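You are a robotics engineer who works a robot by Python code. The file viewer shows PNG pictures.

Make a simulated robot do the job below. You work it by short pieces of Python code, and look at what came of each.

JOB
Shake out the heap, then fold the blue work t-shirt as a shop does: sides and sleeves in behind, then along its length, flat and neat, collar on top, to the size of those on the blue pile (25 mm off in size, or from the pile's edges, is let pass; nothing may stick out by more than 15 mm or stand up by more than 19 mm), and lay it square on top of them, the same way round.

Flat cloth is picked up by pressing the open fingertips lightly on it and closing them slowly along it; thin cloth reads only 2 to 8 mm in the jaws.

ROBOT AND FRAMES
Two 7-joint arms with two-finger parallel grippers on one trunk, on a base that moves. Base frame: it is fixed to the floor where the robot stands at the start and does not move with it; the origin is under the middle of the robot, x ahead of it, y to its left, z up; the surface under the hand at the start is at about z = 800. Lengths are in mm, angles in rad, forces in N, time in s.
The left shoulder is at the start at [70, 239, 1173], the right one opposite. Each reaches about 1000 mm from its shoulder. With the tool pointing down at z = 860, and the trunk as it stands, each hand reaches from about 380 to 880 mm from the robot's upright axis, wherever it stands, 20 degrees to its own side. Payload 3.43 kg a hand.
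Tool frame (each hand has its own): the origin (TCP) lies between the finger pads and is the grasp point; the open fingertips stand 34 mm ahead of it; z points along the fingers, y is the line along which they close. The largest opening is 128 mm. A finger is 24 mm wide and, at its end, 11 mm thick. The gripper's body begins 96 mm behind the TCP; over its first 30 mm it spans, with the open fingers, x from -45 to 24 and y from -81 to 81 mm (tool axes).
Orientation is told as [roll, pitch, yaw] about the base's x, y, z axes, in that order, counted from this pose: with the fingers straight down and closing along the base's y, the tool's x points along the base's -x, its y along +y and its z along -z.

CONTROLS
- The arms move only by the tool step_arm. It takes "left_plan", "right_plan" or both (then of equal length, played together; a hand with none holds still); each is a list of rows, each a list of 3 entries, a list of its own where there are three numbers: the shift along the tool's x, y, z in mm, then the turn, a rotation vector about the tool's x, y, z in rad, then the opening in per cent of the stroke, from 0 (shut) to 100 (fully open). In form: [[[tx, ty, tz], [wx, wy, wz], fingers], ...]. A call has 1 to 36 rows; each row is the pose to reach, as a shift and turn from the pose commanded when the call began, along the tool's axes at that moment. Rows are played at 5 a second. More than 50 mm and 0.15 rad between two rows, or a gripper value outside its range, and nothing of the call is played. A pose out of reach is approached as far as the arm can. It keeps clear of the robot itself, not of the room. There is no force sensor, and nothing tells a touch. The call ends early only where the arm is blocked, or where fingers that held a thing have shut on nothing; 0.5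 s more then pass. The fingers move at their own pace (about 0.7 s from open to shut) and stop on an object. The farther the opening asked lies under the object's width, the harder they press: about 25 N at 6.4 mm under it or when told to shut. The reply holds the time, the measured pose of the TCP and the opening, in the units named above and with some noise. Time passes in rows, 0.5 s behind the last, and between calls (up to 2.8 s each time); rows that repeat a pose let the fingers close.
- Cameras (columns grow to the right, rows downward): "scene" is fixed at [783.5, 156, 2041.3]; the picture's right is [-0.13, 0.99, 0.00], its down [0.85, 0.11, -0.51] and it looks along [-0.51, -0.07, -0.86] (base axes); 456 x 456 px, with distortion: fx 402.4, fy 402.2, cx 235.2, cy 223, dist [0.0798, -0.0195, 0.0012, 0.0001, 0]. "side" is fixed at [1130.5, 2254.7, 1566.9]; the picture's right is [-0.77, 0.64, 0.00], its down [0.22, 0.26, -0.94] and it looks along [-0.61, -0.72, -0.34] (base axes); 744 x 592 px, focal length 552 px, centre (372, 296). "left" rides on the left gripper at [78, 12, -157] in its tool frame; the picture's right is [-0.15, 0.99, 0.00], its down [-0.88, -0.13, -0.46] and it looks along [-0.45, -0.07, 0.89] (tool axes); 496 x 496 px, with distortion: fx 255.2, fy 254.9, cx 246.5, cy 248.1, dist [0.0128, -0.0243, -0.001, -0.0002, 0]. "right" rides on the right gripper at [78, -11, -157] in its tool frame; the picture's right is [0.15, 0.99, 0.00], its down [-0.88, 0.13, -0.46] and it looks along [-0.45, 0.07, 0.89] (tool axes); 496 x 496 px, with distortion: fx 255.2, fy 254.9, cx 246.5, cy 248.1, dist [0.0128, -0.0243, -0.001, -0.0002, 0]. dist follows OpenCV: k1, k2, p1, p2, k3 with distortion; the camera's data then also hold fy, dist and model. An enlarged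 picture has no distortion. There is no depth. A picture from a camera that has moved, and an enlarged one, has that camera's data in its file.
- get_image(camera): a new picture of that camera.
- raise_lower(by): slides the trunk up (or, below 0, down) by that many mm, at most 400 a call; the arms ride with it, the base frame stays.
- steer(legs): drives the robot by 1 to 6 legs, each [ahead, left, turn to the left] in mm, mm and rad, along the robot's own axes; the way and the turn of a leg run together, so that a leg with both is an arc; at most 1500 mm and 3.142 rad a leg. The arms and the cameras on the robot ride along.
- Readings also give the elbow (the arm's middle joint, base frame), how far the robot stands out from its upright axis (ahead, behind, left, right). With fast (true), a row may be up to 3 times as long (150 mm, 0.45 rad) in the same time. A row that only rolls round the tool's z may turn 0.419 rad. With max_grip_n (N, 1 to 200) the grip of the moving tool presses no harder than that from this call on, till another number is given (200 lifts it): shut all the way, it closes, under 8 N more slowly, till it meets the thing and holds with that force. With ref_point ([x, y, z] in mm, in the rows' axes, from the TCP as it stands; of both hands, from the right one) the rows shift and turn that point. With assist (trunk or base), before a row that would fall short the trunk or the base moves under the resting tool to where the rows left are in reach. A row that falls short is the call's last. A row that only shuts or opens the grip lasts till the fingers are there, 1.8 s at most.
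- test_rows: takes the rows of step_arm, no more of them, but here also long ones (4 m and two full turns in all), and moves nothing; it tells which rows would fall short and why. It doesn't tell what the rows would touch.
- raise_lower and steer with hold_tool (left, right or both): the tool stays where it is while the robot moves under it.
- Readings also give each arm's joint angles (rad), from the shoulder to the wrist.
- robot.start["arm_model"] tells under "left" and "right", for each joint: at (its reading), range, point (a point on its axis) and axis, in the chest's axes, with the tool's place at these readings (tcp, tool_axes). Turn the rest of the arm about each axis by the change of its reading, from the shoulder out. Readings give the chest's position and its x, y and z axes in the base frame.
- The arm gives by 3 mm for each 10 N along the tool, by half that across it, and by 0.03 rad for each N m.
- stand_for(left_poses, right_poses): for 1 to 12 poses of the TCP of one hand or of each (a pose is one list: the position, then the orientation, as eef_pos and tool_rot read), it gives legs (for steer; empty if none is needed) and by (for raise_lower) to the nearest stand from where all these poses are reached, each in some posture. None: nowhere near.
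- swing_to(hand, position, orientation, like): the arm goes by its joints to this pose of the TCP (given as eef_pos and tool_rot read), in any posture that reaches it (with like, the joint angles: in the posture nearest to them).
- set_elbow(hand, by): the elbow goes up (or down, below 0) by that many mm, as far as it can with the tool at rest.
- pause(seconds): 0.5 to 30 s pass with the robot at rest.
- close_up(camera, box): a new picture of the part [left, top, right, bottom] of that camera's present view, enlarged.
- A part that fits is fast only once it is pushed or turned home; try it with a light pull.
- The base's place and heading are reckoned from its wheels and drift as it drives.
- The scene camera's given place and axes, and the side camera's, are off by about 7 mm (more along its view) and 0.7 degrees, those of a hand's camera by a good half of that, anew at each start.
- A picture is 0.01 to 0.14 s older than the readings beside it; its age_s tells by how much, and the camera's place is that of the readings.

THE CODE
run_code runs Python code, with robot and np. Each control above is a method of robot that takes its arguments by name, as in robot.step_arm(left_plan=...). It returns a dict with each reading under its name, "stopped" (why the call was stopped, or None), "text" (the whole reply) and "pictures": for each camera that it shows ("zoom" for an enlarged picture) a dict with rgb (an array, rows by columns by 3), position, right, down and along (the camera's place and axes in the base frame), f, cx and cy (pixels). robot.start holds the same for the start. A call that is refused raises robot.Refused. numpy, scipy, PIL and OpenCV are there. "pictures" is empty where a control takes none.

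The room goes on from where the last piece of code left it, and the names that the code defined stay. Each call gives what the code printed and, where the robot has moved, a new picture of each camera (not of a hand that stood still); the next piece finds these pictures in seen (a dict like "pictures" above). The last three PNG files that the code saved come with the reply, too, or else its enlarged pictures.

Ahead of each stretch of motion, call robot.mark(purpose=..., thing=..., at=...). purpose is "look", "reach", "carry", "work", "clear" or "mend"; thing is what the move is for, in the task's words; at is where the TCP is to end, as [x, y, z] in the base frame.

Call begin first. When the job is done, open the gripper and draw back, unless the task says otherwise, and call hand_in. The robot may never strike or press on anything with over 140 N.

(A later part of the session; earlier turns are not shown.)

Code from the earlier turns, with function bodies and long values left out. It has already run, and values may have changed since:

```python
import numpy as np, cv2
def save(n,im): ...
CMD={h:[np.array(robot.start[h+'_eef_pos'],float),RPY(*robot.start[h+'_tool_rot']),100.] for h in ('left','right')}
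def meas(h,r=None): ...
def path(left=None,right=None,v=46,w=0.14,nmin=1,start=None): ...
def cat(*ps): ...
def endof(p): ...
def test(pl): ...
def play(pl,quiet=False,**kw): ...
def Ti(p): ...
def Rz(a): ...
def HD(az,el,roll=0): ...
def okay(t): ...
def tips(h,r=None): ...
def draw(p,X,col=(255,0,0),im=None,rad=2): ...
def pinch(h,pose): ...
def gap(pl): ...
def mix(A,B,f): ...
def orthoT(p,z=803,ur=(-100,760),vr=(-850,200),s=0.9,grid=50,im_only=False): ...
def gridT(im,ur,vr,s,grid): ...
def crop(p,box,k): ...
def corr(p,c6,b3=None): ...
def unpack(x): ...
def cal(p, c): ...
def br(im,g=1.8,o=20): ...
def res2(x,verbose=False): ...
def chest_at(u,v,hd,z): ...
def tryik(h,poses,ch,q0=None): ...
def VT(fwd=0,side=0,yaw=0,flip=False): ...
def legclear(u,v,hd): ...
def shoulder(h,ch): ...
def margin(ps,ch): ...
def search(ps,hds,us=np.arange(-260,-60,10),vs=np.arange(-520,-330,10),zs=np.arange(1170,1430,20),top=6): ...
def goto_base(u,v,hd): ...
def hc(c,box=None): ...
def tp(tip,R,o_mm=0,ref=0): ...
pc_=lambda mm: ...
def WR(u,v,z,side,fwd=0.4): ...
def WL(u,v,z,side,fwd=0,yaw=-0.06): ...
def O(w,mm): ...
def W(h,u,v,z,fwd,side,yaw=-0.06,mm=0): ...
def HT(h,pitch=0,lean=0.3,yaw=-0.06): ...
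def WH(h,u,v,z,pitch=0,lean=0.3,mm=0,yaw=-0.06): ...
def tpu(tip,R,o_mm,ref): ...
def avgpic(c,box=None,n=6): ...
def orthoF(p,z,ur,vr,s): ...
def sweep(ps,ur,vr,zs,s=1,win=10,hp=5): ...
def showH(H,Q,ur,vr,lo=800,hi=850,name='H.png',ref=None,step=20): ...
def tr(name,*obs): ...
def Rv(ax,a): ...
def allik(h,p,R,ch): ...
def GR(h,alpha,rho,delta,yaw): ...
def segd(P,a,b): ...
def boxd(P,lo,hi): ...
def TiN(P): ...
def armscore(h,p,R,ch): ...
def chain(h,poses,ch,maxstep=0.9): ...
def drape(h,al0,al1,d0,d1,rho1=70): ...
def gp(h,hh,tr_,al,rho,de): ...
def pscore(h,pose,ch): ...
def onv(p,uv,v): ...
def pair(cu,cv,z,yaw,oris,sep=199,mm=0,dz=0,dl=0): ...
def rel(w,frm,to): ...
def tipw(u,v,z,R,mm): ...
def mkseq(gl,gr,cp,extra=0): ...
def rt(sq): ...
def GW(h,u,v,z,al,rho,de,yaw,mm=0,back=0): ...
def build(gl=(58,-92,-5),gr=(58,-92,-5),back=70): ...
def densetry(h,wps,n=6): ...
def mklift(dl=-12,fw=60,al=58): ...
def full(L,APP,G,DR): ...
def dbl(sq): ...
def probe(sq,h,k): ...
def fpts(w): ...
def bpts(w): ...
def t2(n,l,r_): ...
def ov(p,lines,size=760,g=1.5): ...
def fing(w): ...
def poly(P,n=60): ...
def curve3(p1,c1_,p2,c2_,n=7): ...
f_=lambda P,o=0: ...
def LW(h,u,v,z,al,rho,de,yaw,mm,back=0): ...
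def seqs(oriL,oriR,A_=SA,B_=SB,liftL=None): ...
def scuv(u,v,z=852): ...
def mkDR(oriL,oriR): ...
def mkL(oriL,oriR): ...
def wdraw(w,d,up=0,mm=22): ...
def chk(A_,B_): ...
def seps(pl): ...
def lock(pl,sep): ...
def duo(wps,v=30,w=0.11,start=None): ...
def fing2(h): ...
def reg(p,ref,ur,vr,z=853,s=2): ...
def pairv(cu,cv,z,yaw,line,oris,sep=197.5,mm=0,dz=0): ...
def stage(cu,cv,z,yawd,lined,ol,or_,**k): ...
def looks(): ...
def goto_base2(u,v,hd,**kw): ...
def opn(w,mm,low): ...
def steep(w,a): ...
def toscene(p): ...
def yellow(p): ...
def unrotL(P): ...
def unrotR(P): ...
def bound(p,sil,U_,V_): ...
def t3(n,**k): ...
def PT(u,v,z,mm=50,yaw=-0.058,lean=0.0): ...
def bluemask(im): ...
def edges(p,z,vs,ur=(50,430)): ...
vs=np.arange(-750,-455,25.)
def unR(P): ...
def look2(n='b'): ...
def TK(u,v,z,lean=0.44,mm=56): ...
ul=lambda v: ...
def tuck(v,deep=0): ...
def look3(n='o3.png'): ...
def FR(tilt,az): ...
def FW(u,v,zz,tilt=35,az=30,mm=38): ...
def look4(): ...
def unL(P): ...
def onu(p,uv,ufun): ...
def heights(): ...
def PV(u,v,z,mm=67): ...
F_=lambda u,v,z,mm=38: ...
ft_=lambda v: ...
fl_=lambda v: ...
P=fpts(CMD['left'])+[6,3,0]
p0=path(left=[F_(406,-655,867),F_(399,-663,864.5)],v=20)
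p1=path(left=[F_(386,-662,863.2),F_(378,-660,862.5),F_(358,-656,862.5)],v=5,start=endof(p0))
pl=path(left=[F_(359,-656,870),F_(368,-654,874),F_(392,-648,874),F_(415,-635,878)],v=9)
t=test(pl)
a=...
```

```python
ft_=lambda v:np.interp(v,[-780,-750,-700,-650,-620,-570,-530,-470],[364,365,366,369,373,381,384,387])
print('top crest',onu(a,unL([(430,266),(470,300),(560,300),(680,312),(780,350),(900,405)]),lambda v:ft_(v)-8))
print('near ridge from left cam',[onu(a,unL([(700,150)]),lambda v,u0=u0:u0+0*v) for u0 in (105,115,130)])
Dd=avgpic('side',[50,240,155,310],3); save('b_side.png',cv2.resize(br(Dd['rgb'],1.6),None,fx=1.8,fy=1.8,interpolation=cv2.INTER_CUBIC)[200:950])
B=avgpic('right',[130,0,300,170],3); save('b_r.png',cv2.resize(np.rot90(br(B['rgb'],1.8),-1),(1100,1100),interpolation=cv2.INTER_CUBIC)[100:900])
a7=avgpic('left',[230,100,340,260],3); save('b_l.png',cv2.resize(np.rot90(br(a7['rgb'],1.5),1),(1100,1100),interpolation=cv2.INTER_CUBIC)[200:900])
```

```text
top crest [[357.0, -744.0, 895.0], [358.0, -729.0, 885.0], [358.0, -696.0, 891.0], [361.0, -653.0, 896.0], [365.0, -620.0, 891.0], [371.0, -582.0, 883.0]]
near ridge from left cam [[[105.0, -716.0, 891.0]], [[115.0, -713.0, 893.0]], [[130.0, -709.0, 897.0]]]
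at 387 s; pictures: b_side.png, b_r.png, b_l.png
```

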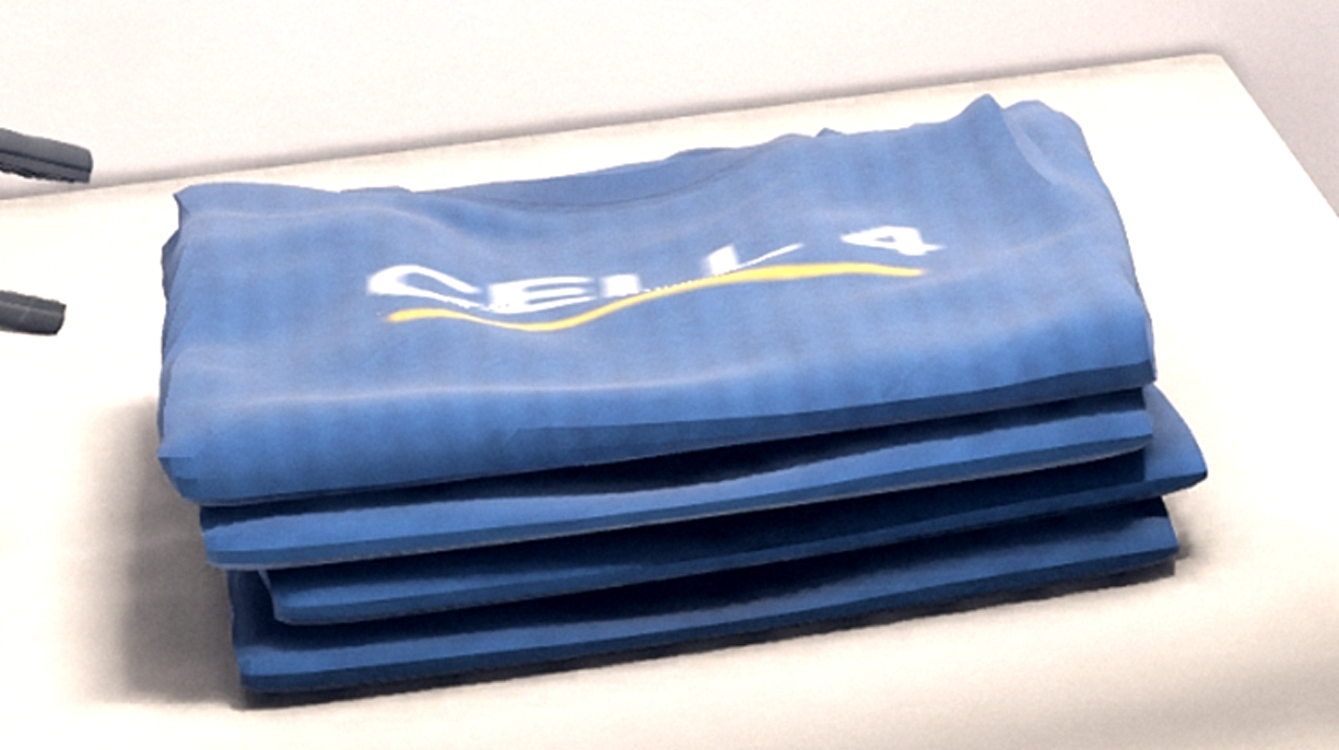

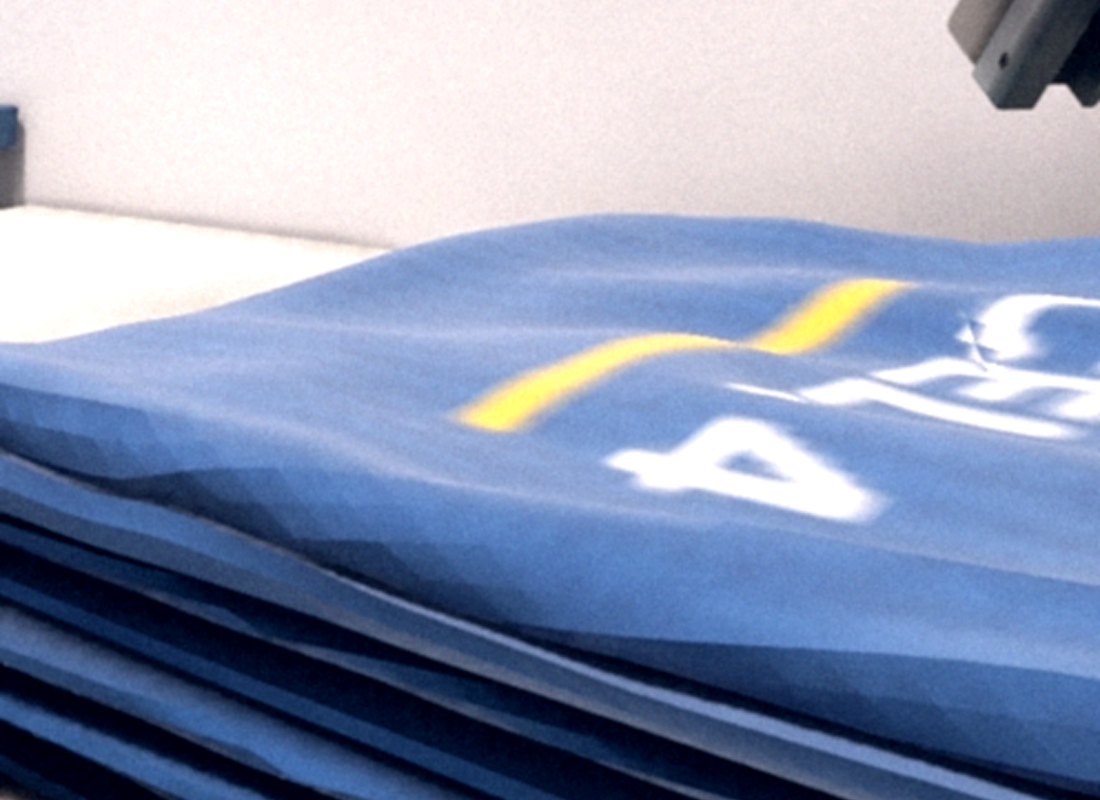

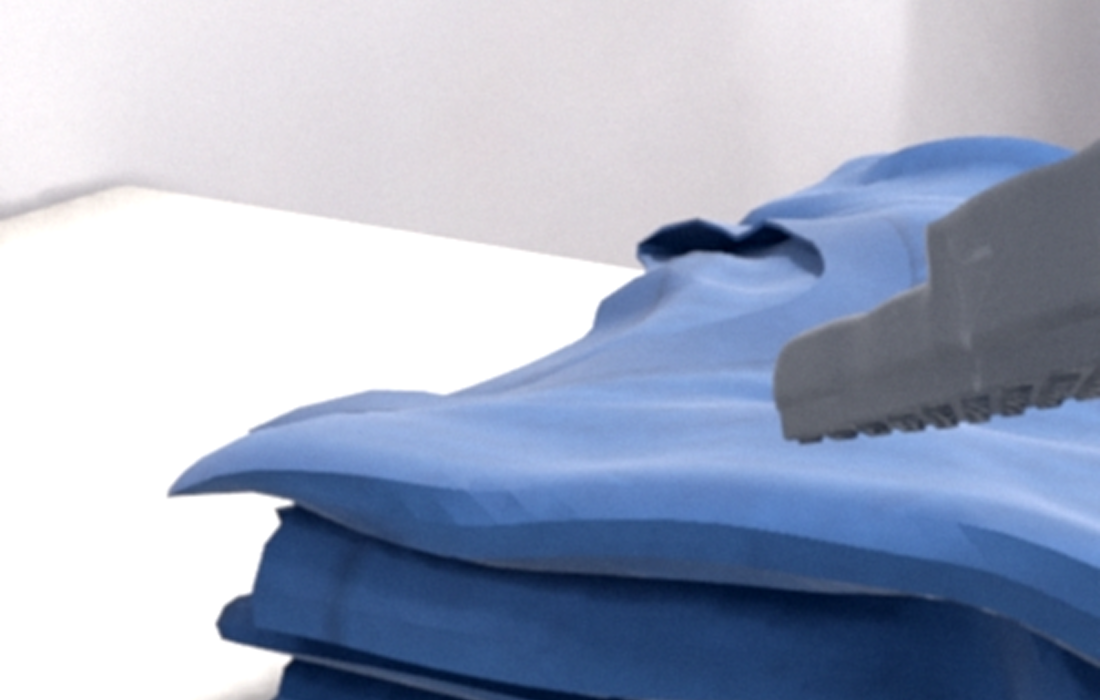

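```python
import inspect
a,Dd,d3=look4(); print(np.round(np.c_[vs,edges(d3,866,vs)]))
print(CMD['left'], Ti(*CMD['left'][0]) if False else '')
```

```text
[[-750.   87.  373.]
 [-725.   84.  374.]
 [-700.   84.  374.]
 [-675.   86.  374.]
 [-650.   87.  374.]
 [-625.   88.  375.]
 [-600.   90.  380.]
 [-575.   92.  381.]
 [-550.   94.  384.]
 [-525.   97.  384.]
 [-500.  100.  385.]
 [-475.  102.  387.]]
[array([ 743.33, -231.15,  919.87]), array([[ 0.54, -0.37, -0.76],
       [-0.84, -0.24, -0.48],
       [-0.  ,  0.9 , -0.44]]), 29.6875]
at 387 s; pictures: b_l.png, b_side.png, o3.png
```

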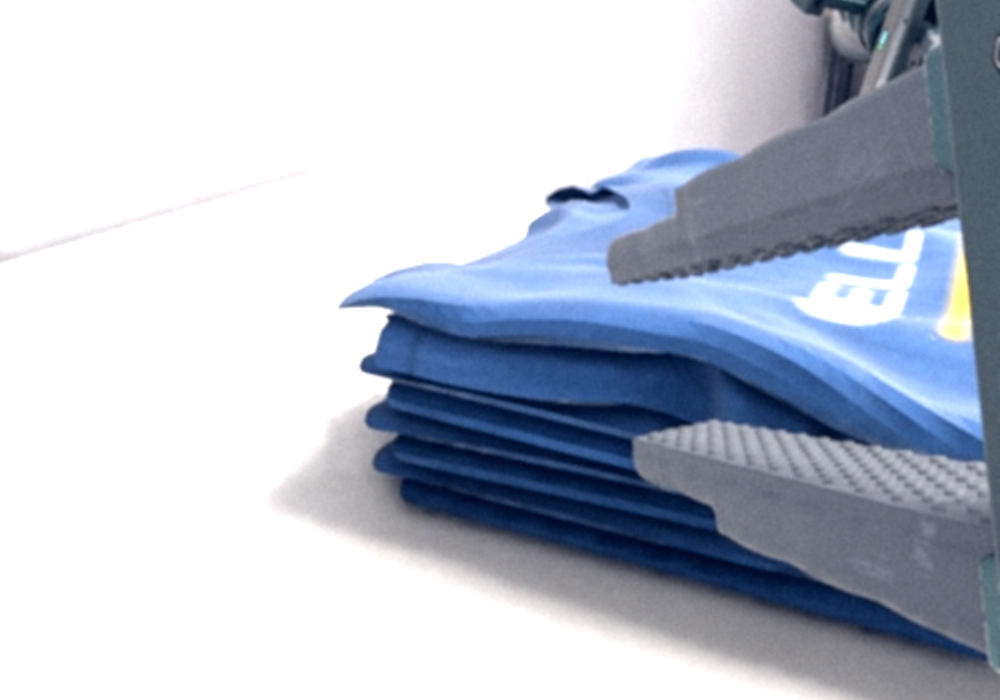

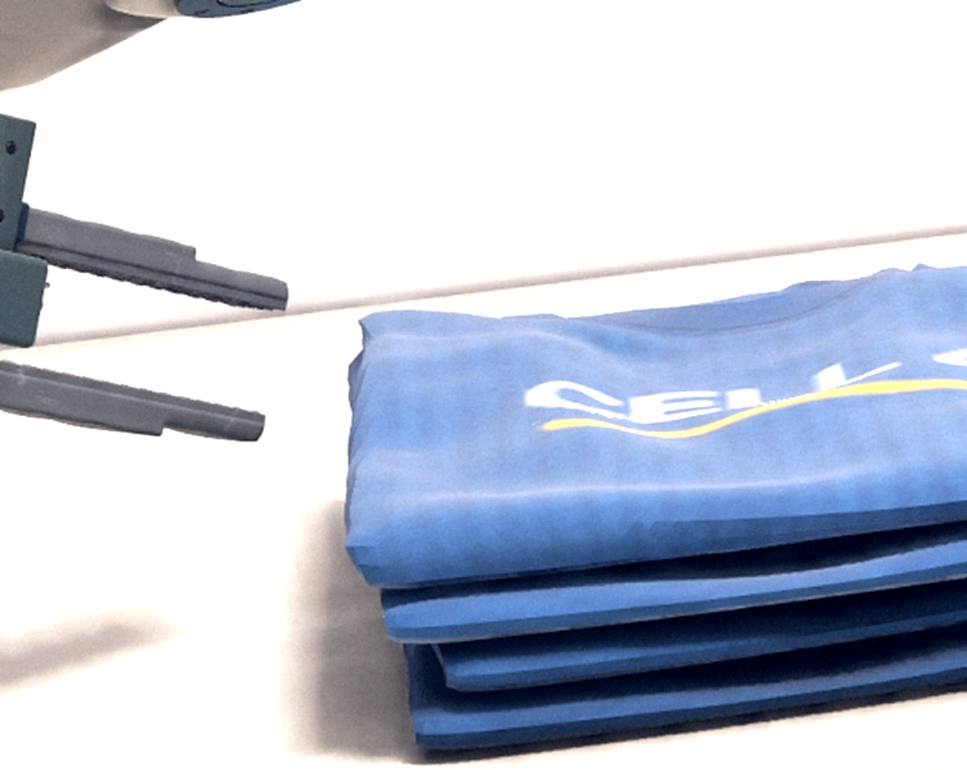

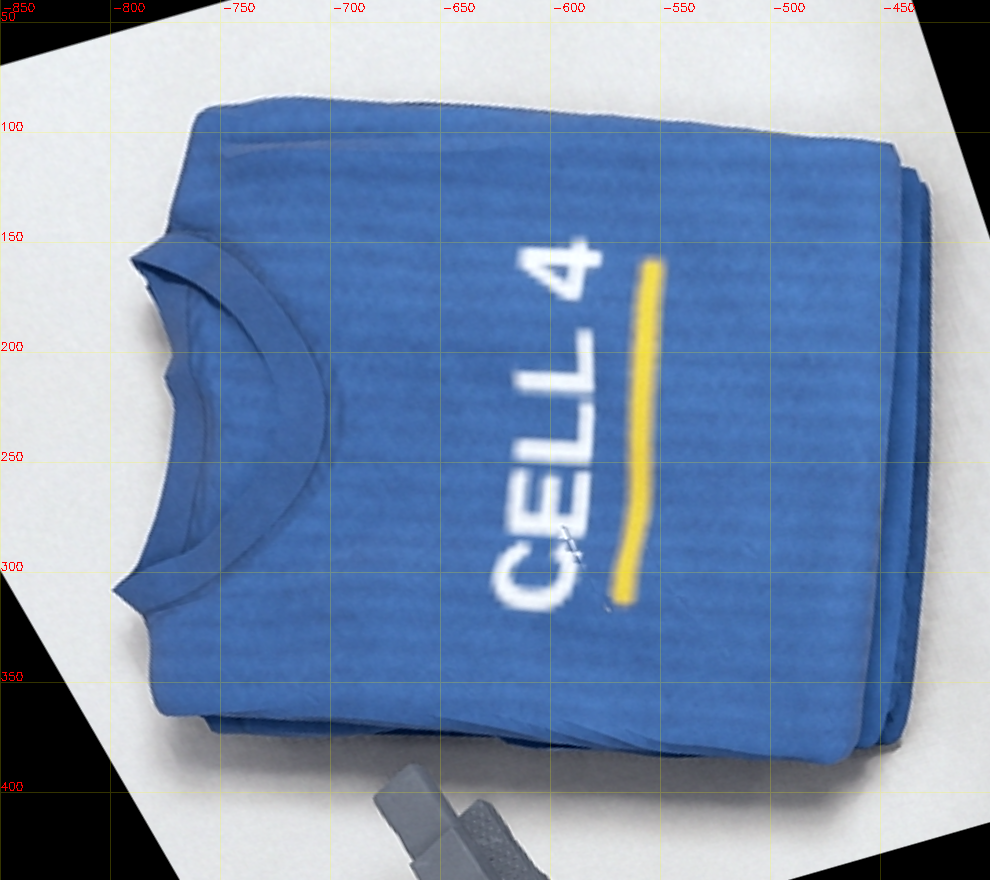

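```python
Ra=CMD['left'][1]; Rb=VT(0,0,-0.058)
W1=[tipw(408,-600,935,mix(Ra,Rb,.22),38), tipw(380,-600,945,mix(Ra,Rb,.7),36), PV(358,-648,915,34), PV(357,-652,900,34)]
p1=path(left=W1,v=46,w=0.14)
t=test(p1); print(okay(t))
for W in ([PV(356,-652,868,34)],[PV(348,-738,868,34)],[PV(112,-715,868,34)]):
    pass
p2=path(left=[PV(353,-652,867,34)],v=12,start=endof(p1))
p3=path(left=[PV(353,-654,898,34),PV(350,-700,910,34),PV(348,-735,900,34)],v=40,start=endof(p2))
p4=path(left=[PV(347,-737,867,34)],v=12,start=endof(p3))
p5=path(left=[PV(345,-737,900,34),PV(230,-720,930,34),PV(112,-715,905,34)],v=46,start=endof(p4))
p6=path(left=[PV(112,-715,867,34)],v=12,start=endof(p5))
t=test(cat(p1,p2,p3,p4)); print(okay(t))
t=test(cat(p1,p2,p3,p4,p5,p6)); print(okay(t))
```

```text
n 21 every row is in reach
True
n 33 every row is in reach
True
n 46 every row is in reach
True
at 387 s; pictures: scene, side
```

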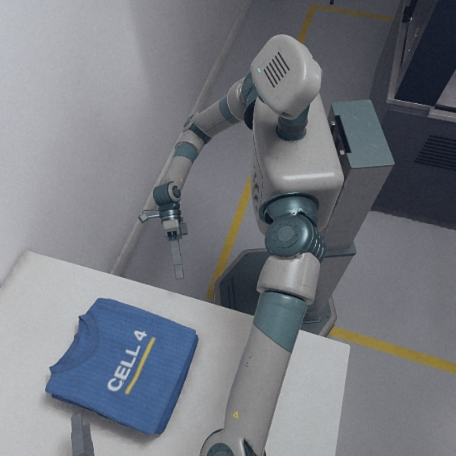

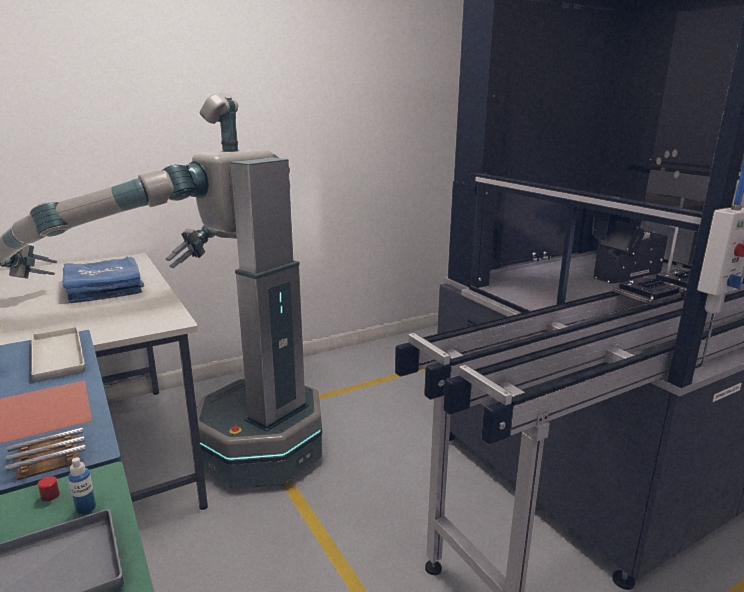

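```python
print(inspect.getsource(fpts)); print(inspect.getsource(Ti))
for q in p1['left'][:21]:
    P=np.array(fpts(*q)) if True else None
    i=np.argmin(P[:,2]); print(np.round(Ti(P[i])), end=' ')
```

```text
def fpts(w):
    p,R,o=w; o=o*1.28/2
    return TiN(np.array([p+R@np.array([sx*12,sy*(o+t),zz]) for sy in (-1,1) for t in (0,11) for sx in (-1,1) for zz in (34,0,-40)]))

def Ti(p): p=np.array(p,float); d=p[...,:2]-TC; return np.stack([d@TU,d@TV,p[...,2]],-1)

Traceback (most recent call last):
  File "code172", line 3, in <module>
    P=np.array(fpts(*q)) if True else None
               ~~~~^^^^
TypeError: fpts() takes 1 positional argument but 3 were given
at 387 s; pictures: none, as the robot has not moved
```

```python
for q in p1['left']:
    P=fpts(q); i=np.argmin(P[:,2]); print(np.round(P[i]+[6,3,0]), np.round(P[:,0].min()+6))
```

```text
[ 410. -621.  881.] 388.0
[ 414. -612.  887.] 389.0
[ 420. -600.  895.] 391.0
[ 425. -591.  903.] 392.0
[ 429. -587.  908.] 392.0
[ 432. -588.  912.] 392.0
[ 432. -589.  915.] 391.0
[ 432. -591.  919.] 387.0
[ 430. -594.  922.] 382.0
[ 427. -597.  925.] 378.0
[ 423. -601.  928.] 373.0
[ 419. -605.  930.] 369.0
[ 414. -610.  932.] 365.0
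[ 410. -615.  934.] 363.0
[ 404. -621.  935.] 360.0
[ 396. -631.  934.] 356.0
[ 387. -643.  931.] 352.0
[ 379. -656.  927.] 349.0
[ 372. -668.  921.] 347.0
[ 369. -676.  915.] 345.0
[ 368. -670.  900.] 343.0
at 387 s; pictures: none, as the robot has not moved
```

```python
robot.mark(purpose='work',thing='blue work t-shirt (pat its far edge flat)',at=[float(x) for x in p2['left'][-1][0]])
p2=path(left=[PV(353,-652,867,34)],v=10,start=endof(p1))
r=play(cat(p1,p2,{'left':[p2['left'][-1]]*2}))
print(np.round(Ti(meas(r,'left')[0])) if False else '')
Dd,B=look2()
a=avgpic('left',[60,60,440,440],1); save('b_l.png',cv2.resize(br(a['rgb'],1.6),(900,900)))
```

```text
t 392.7 stopped None
  left [ 663.9 -248.   903. ] [0.0, 0.0, -0.22] open 34.7 q [1.43, 1.03, -1.72, 1.59, -1.65, 1.31, -1.43] elb [749.0, 69.0, 1231.0]
  right [279.  -83.1 897.6] [-1.17, 0.01, 1.87] open 28.5 q [0.51, 0.53, -1.15, 2.12, -1.91, 0.73, 0.99] elb [-261.0, -96.0, 942.0]
at 393 s; pictures: scene, left, side, b_side.png, b_r.png, b_l.png
```

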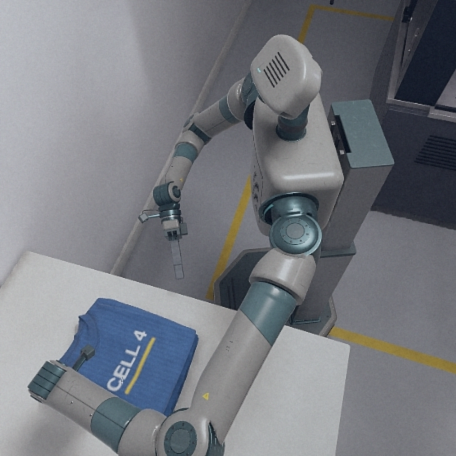

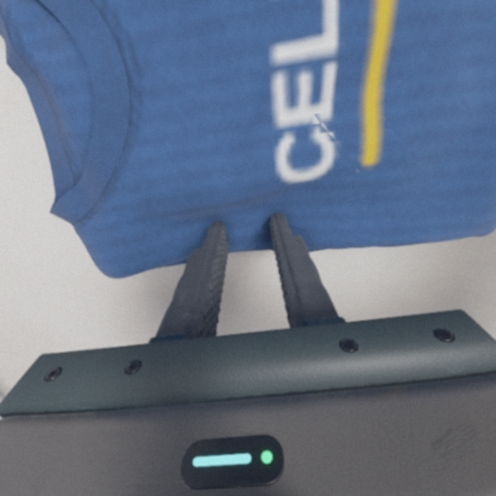

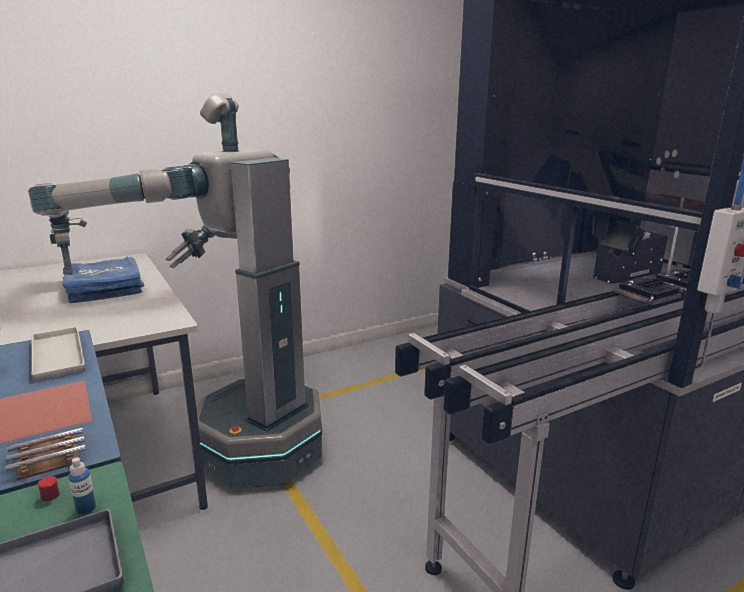

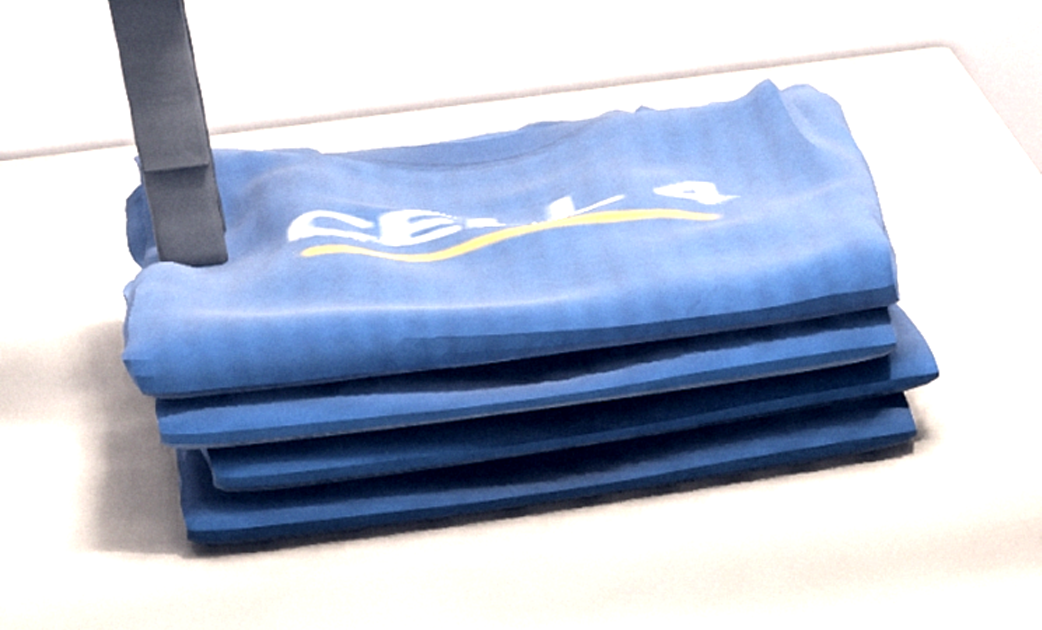

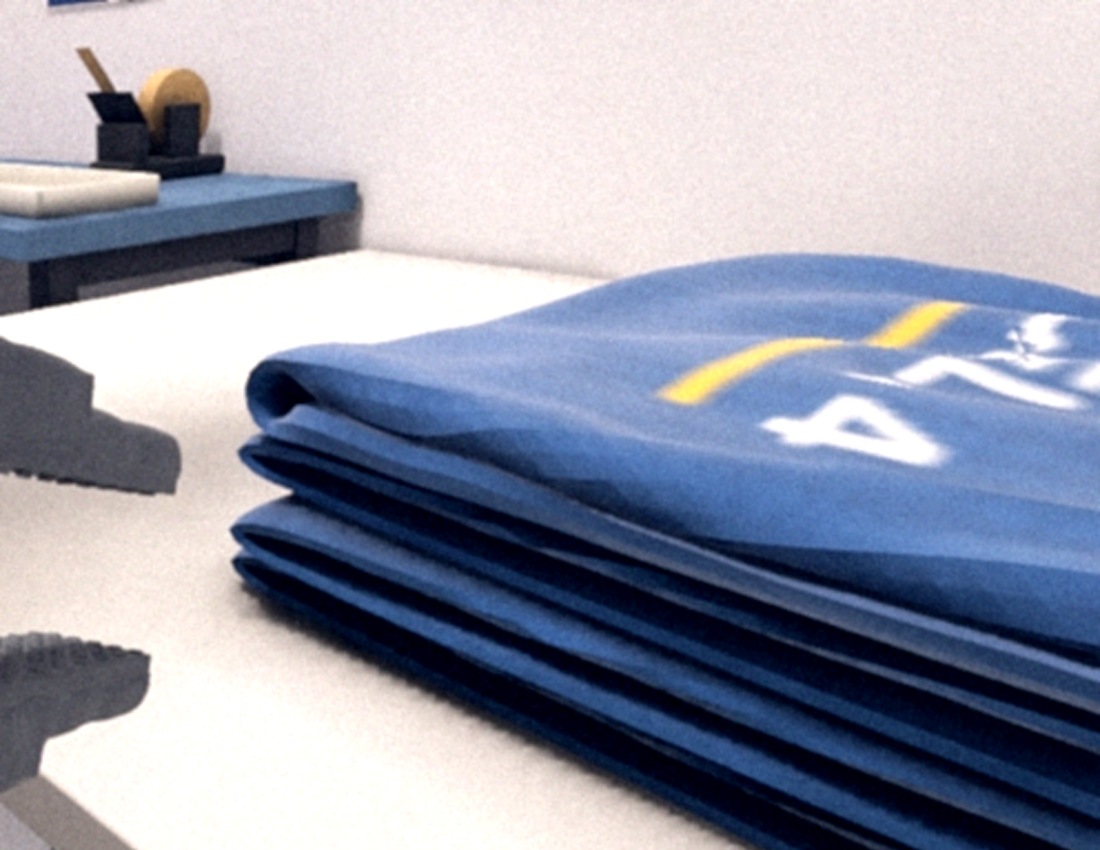

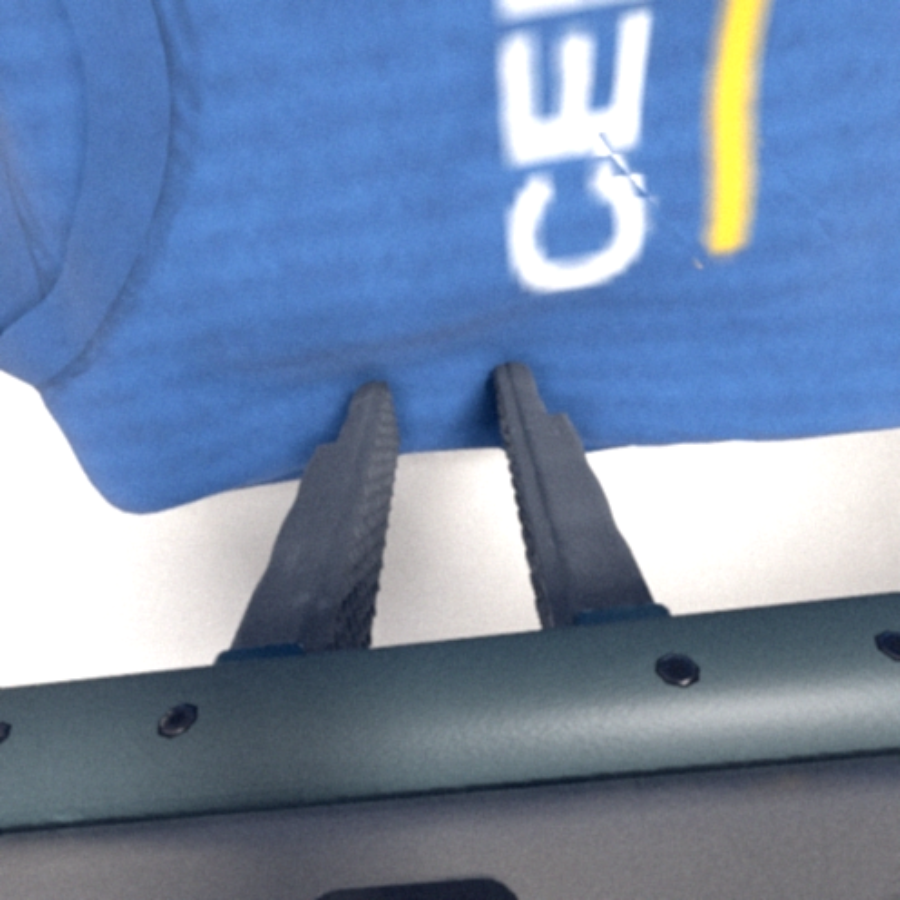

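```python
p3=path(left=[PV(353,-654,895,34),PV(351,-695,908,34),PV(349,-733,898,34)],v=40)
p4=path(left=[PV(348,-735,867,34)],v=12,start=endof(p3))
p5=path(left=[PV(346,-735,897,34),PV(300,-730,925,34),PV(160,-718,930,34),PV(112,-715,912,34)],v=46,start=endof(p4))
pl=cat(p3,p4,{'left':[p4['left'][-1]]},p5)
t=test(pl)
if okay(t):
    robot.mark(purpose='work',thing='blue work t-shirt (pat its shoulders flat)',at=[float(x) for x in p5['left'][-1][0]])
    r=play(pl)
    Dd,B=look2()
    d3=look3(); print(np.round(np.c_[vs,edges(d3,866,vs)]))
```

```text
n 15 every row is in reach
t 397.4 stopped None
  left [ 416.5 -270.9  945.8] [0.0, 0.0, -0.22] open 34.4 q [1.5, 0.7, -1.7, 1.86, -1.68, 1.41, -0.83] elb [671.0, -52.0, 1239.0]
  right [278.7 -83.5 897.5] [-1.17, 0.01, 1.87] open 28.5 q [0.51, 0.53, -1.14, 2.13, -1.91, 0.73, 1.0] elb [-261.0, -96.0, 940.0]
[[-750.  122.  373.]
 [-725.  124.  375.]
 [-700.   84.  376.]
 [-675.   86.  375.]
 [-650.   87.  375.]
 [-625.   88.  380.]
 [-600.   90.  381.]
 [-575.   92.  381.]
 [-550.   94.  384.]
 [-525.   97.  384.]
 [-500.  360.  385.]
 [-475.  327.  387.]]
at 397 s; pictures: scene, left, side, b_side.png, b_r.png, o3.png
```

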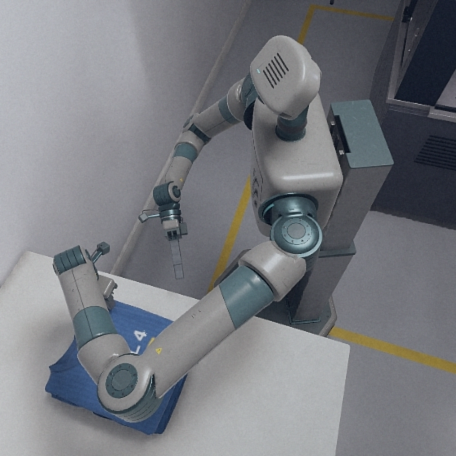

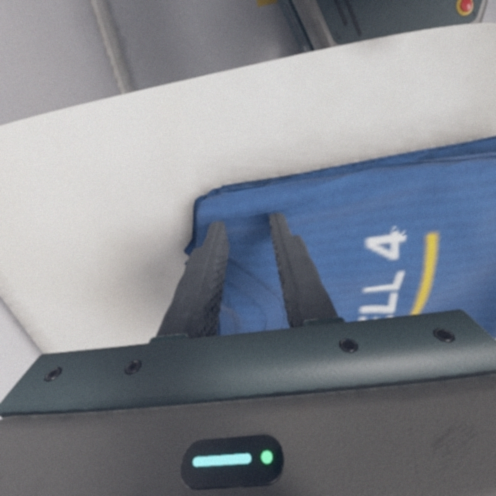

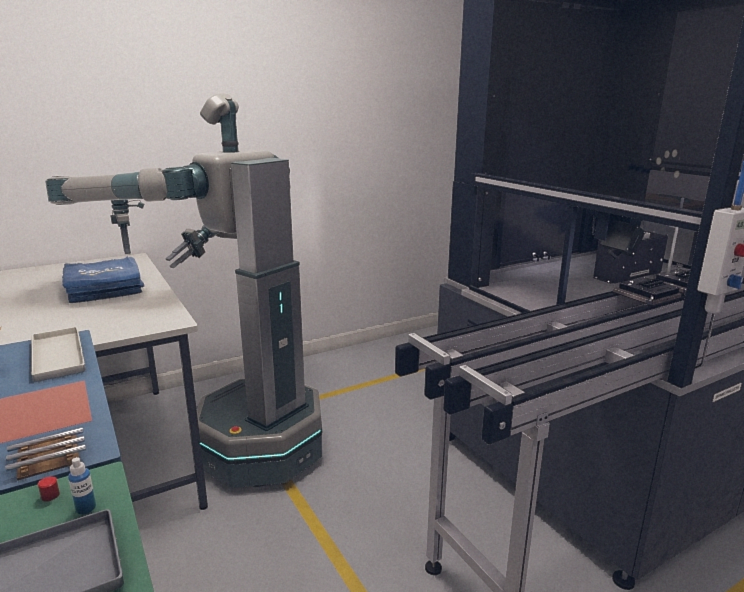

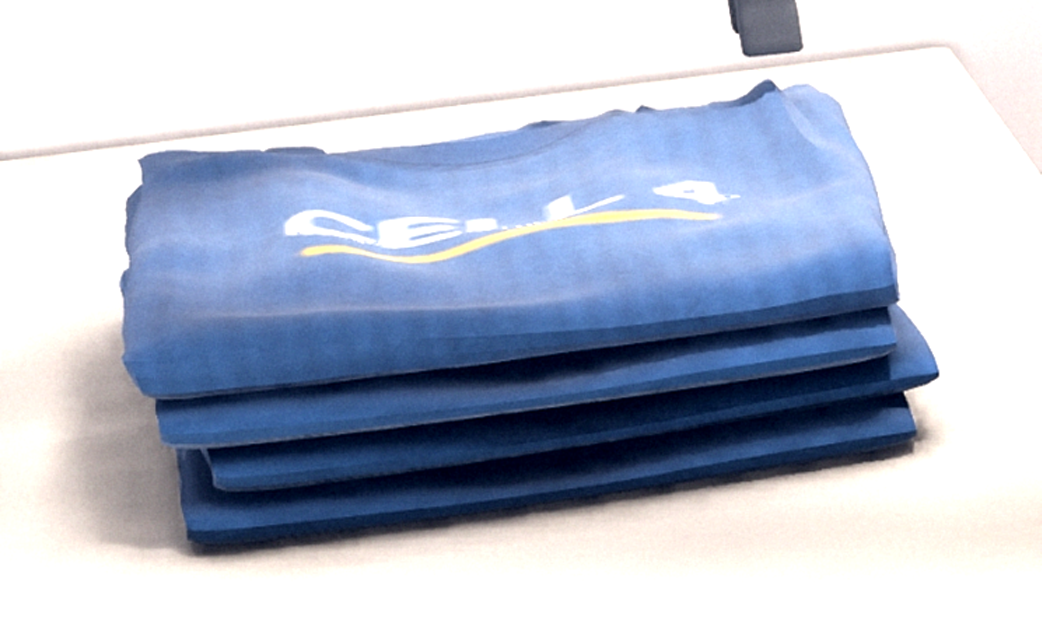

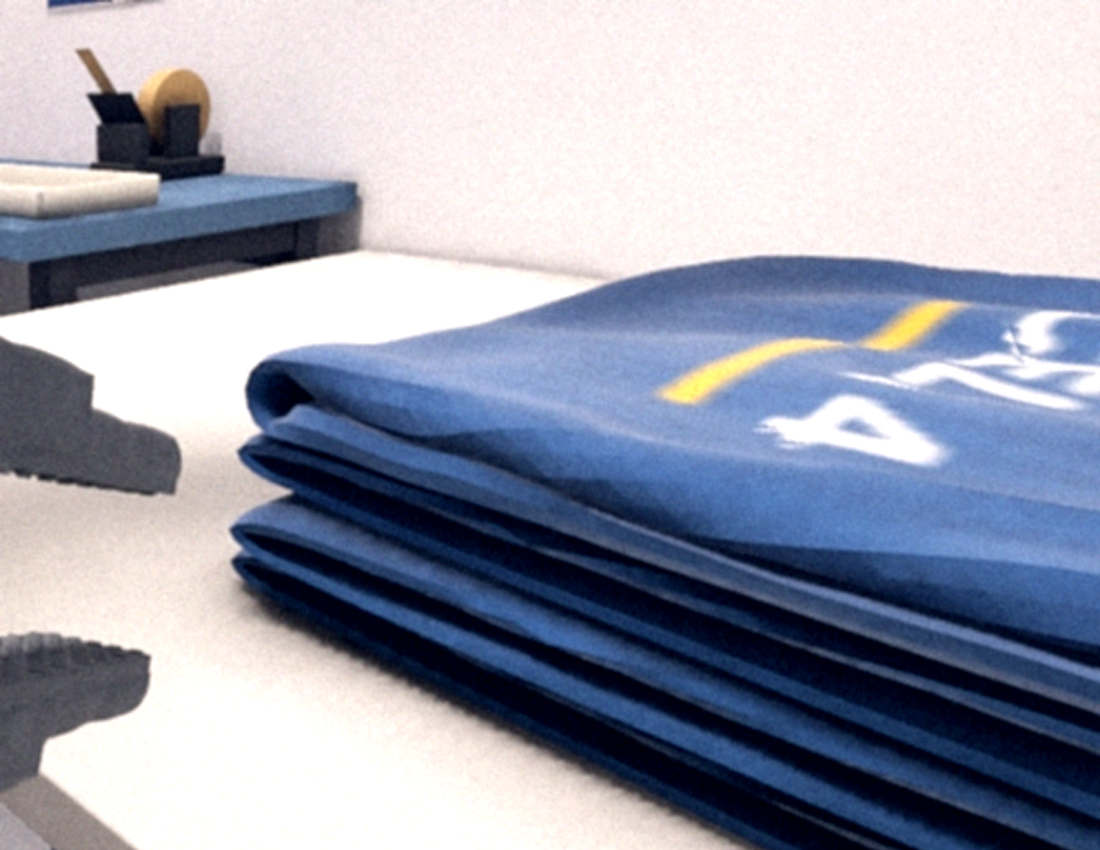

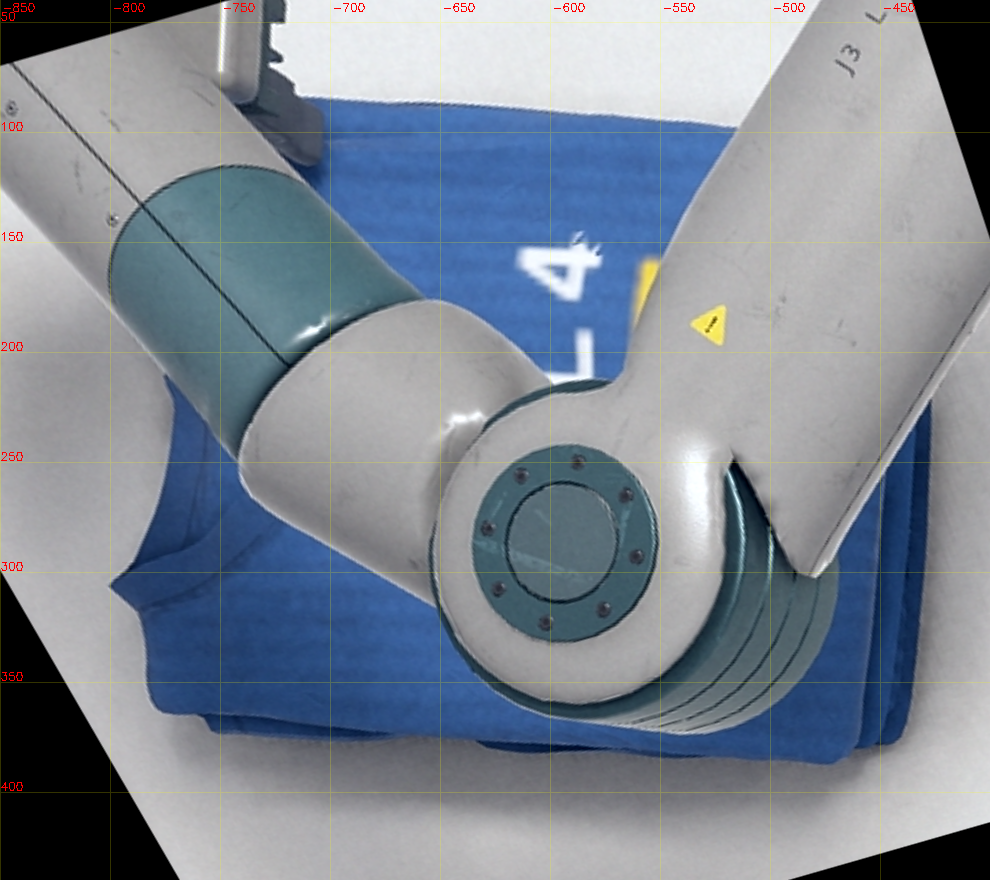

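```python
def lookR(n='b_r.png',box=[130,0,330,200]):
    B=avgpic('right',box,2); save(n,cv2.resize(np.rot90(br(B['rgb'],1.8),-1),(1100,1100),interpolation=cv2.INTER_CUBIC)[:850]); return B
B0=robot.get_image(camera='right')['pictures']['right']; save('r0.png',cv2.resize(np.rot90(br(B0['rgb'],1.6),-1),(992,992)))
Dd=avgpic('side',[100,245,150,290],2); save('b_side.png',br(Dd['rgb'],1.8))
a=avgpic('left',[170,130,370,330],2); save('b_l.png',cv2.resize(br(a['rgb'],1.8),(900,900)))
```

```text
at 397 s; pictures: r0.png, b_side.png, b_l.png
```

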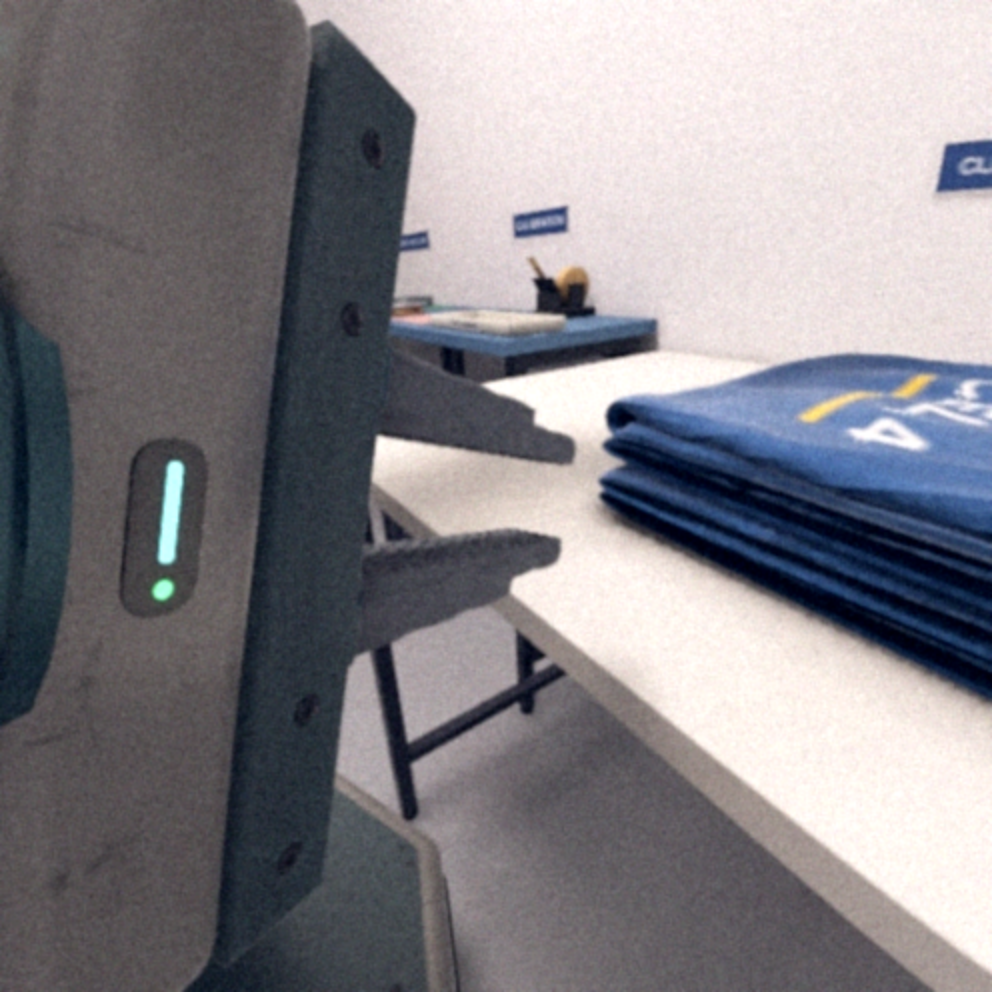

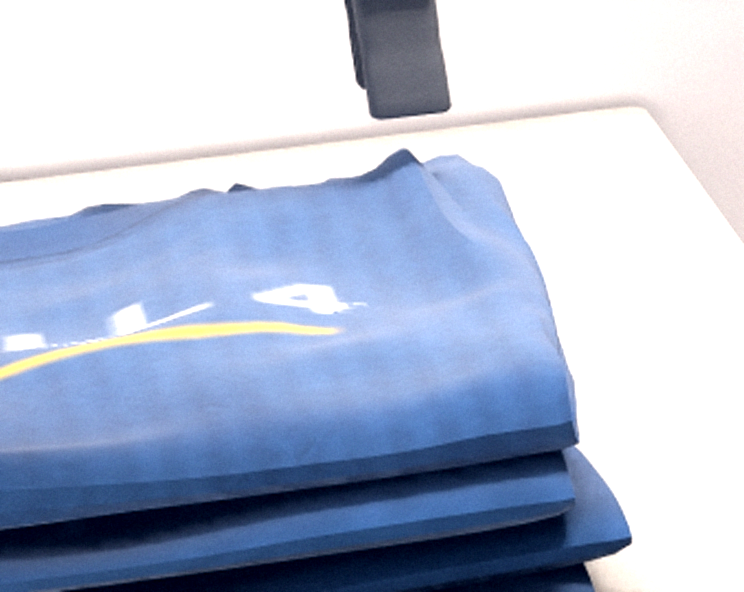

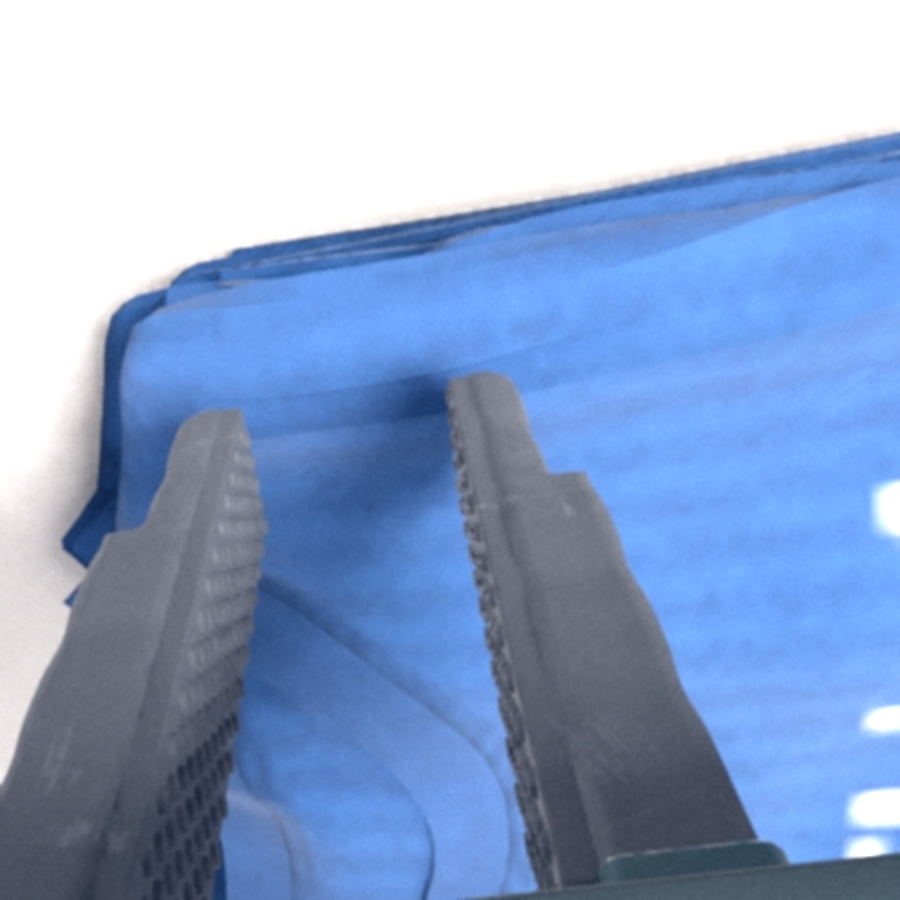

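```python
p6=path(left=[PV(111,-721,897,34),PV(109,-722,867,34)],v=12)
p7=path(left=[PV(109,-722,897,34),PV(112,-718,925,34)],v=30,start=endof(p6))
pl=cat(p6,{'left':[p6['left'][-1]]*2},p7)
t=test(pl)
if okay(t):
    robot.mark(purpose='work',thing='blue work t-shirt (pat the shoulder crease flat)',at=[float(x) for x in p6['left'][-1][0]])
    r=play(pl)
    Dd=avgpic('side',[50,240,155,310],2); save('b_side.png',cv2.resize(br(Dd['rgb'],1.9),None,fx=1.4,fy=1.4,interpolation=cv2.INTER_CUBIC)[150:780])
    a=avgpic('left',[170,130,370,330],2); save('b_l.png',cv2.resize(br(a['rgb'],1.8),(900,900)))
```

```text
n 9 every row is in reach
t 399.9 stopped None
  left [ 416.2 -274.   958.4] [-0.0, 0.0, -0.22] open 34.4 q [1.51, 0.7, -1.68, 1.86, -1.66, 1.44, -0.83] elb [671.0, -53.0, 1243.0]
  right [278.7 -83.6 897.4] [-1.17, 0.01, 1.87] open 28.5 q [0.51, 0.53, -1.14, 2.13, -1.91, 0.73, 1.0] elb [-261.0, -96.0, 940.0]
at 400 s; pictures: scene, left, side, b_side.png, b_l.png
```

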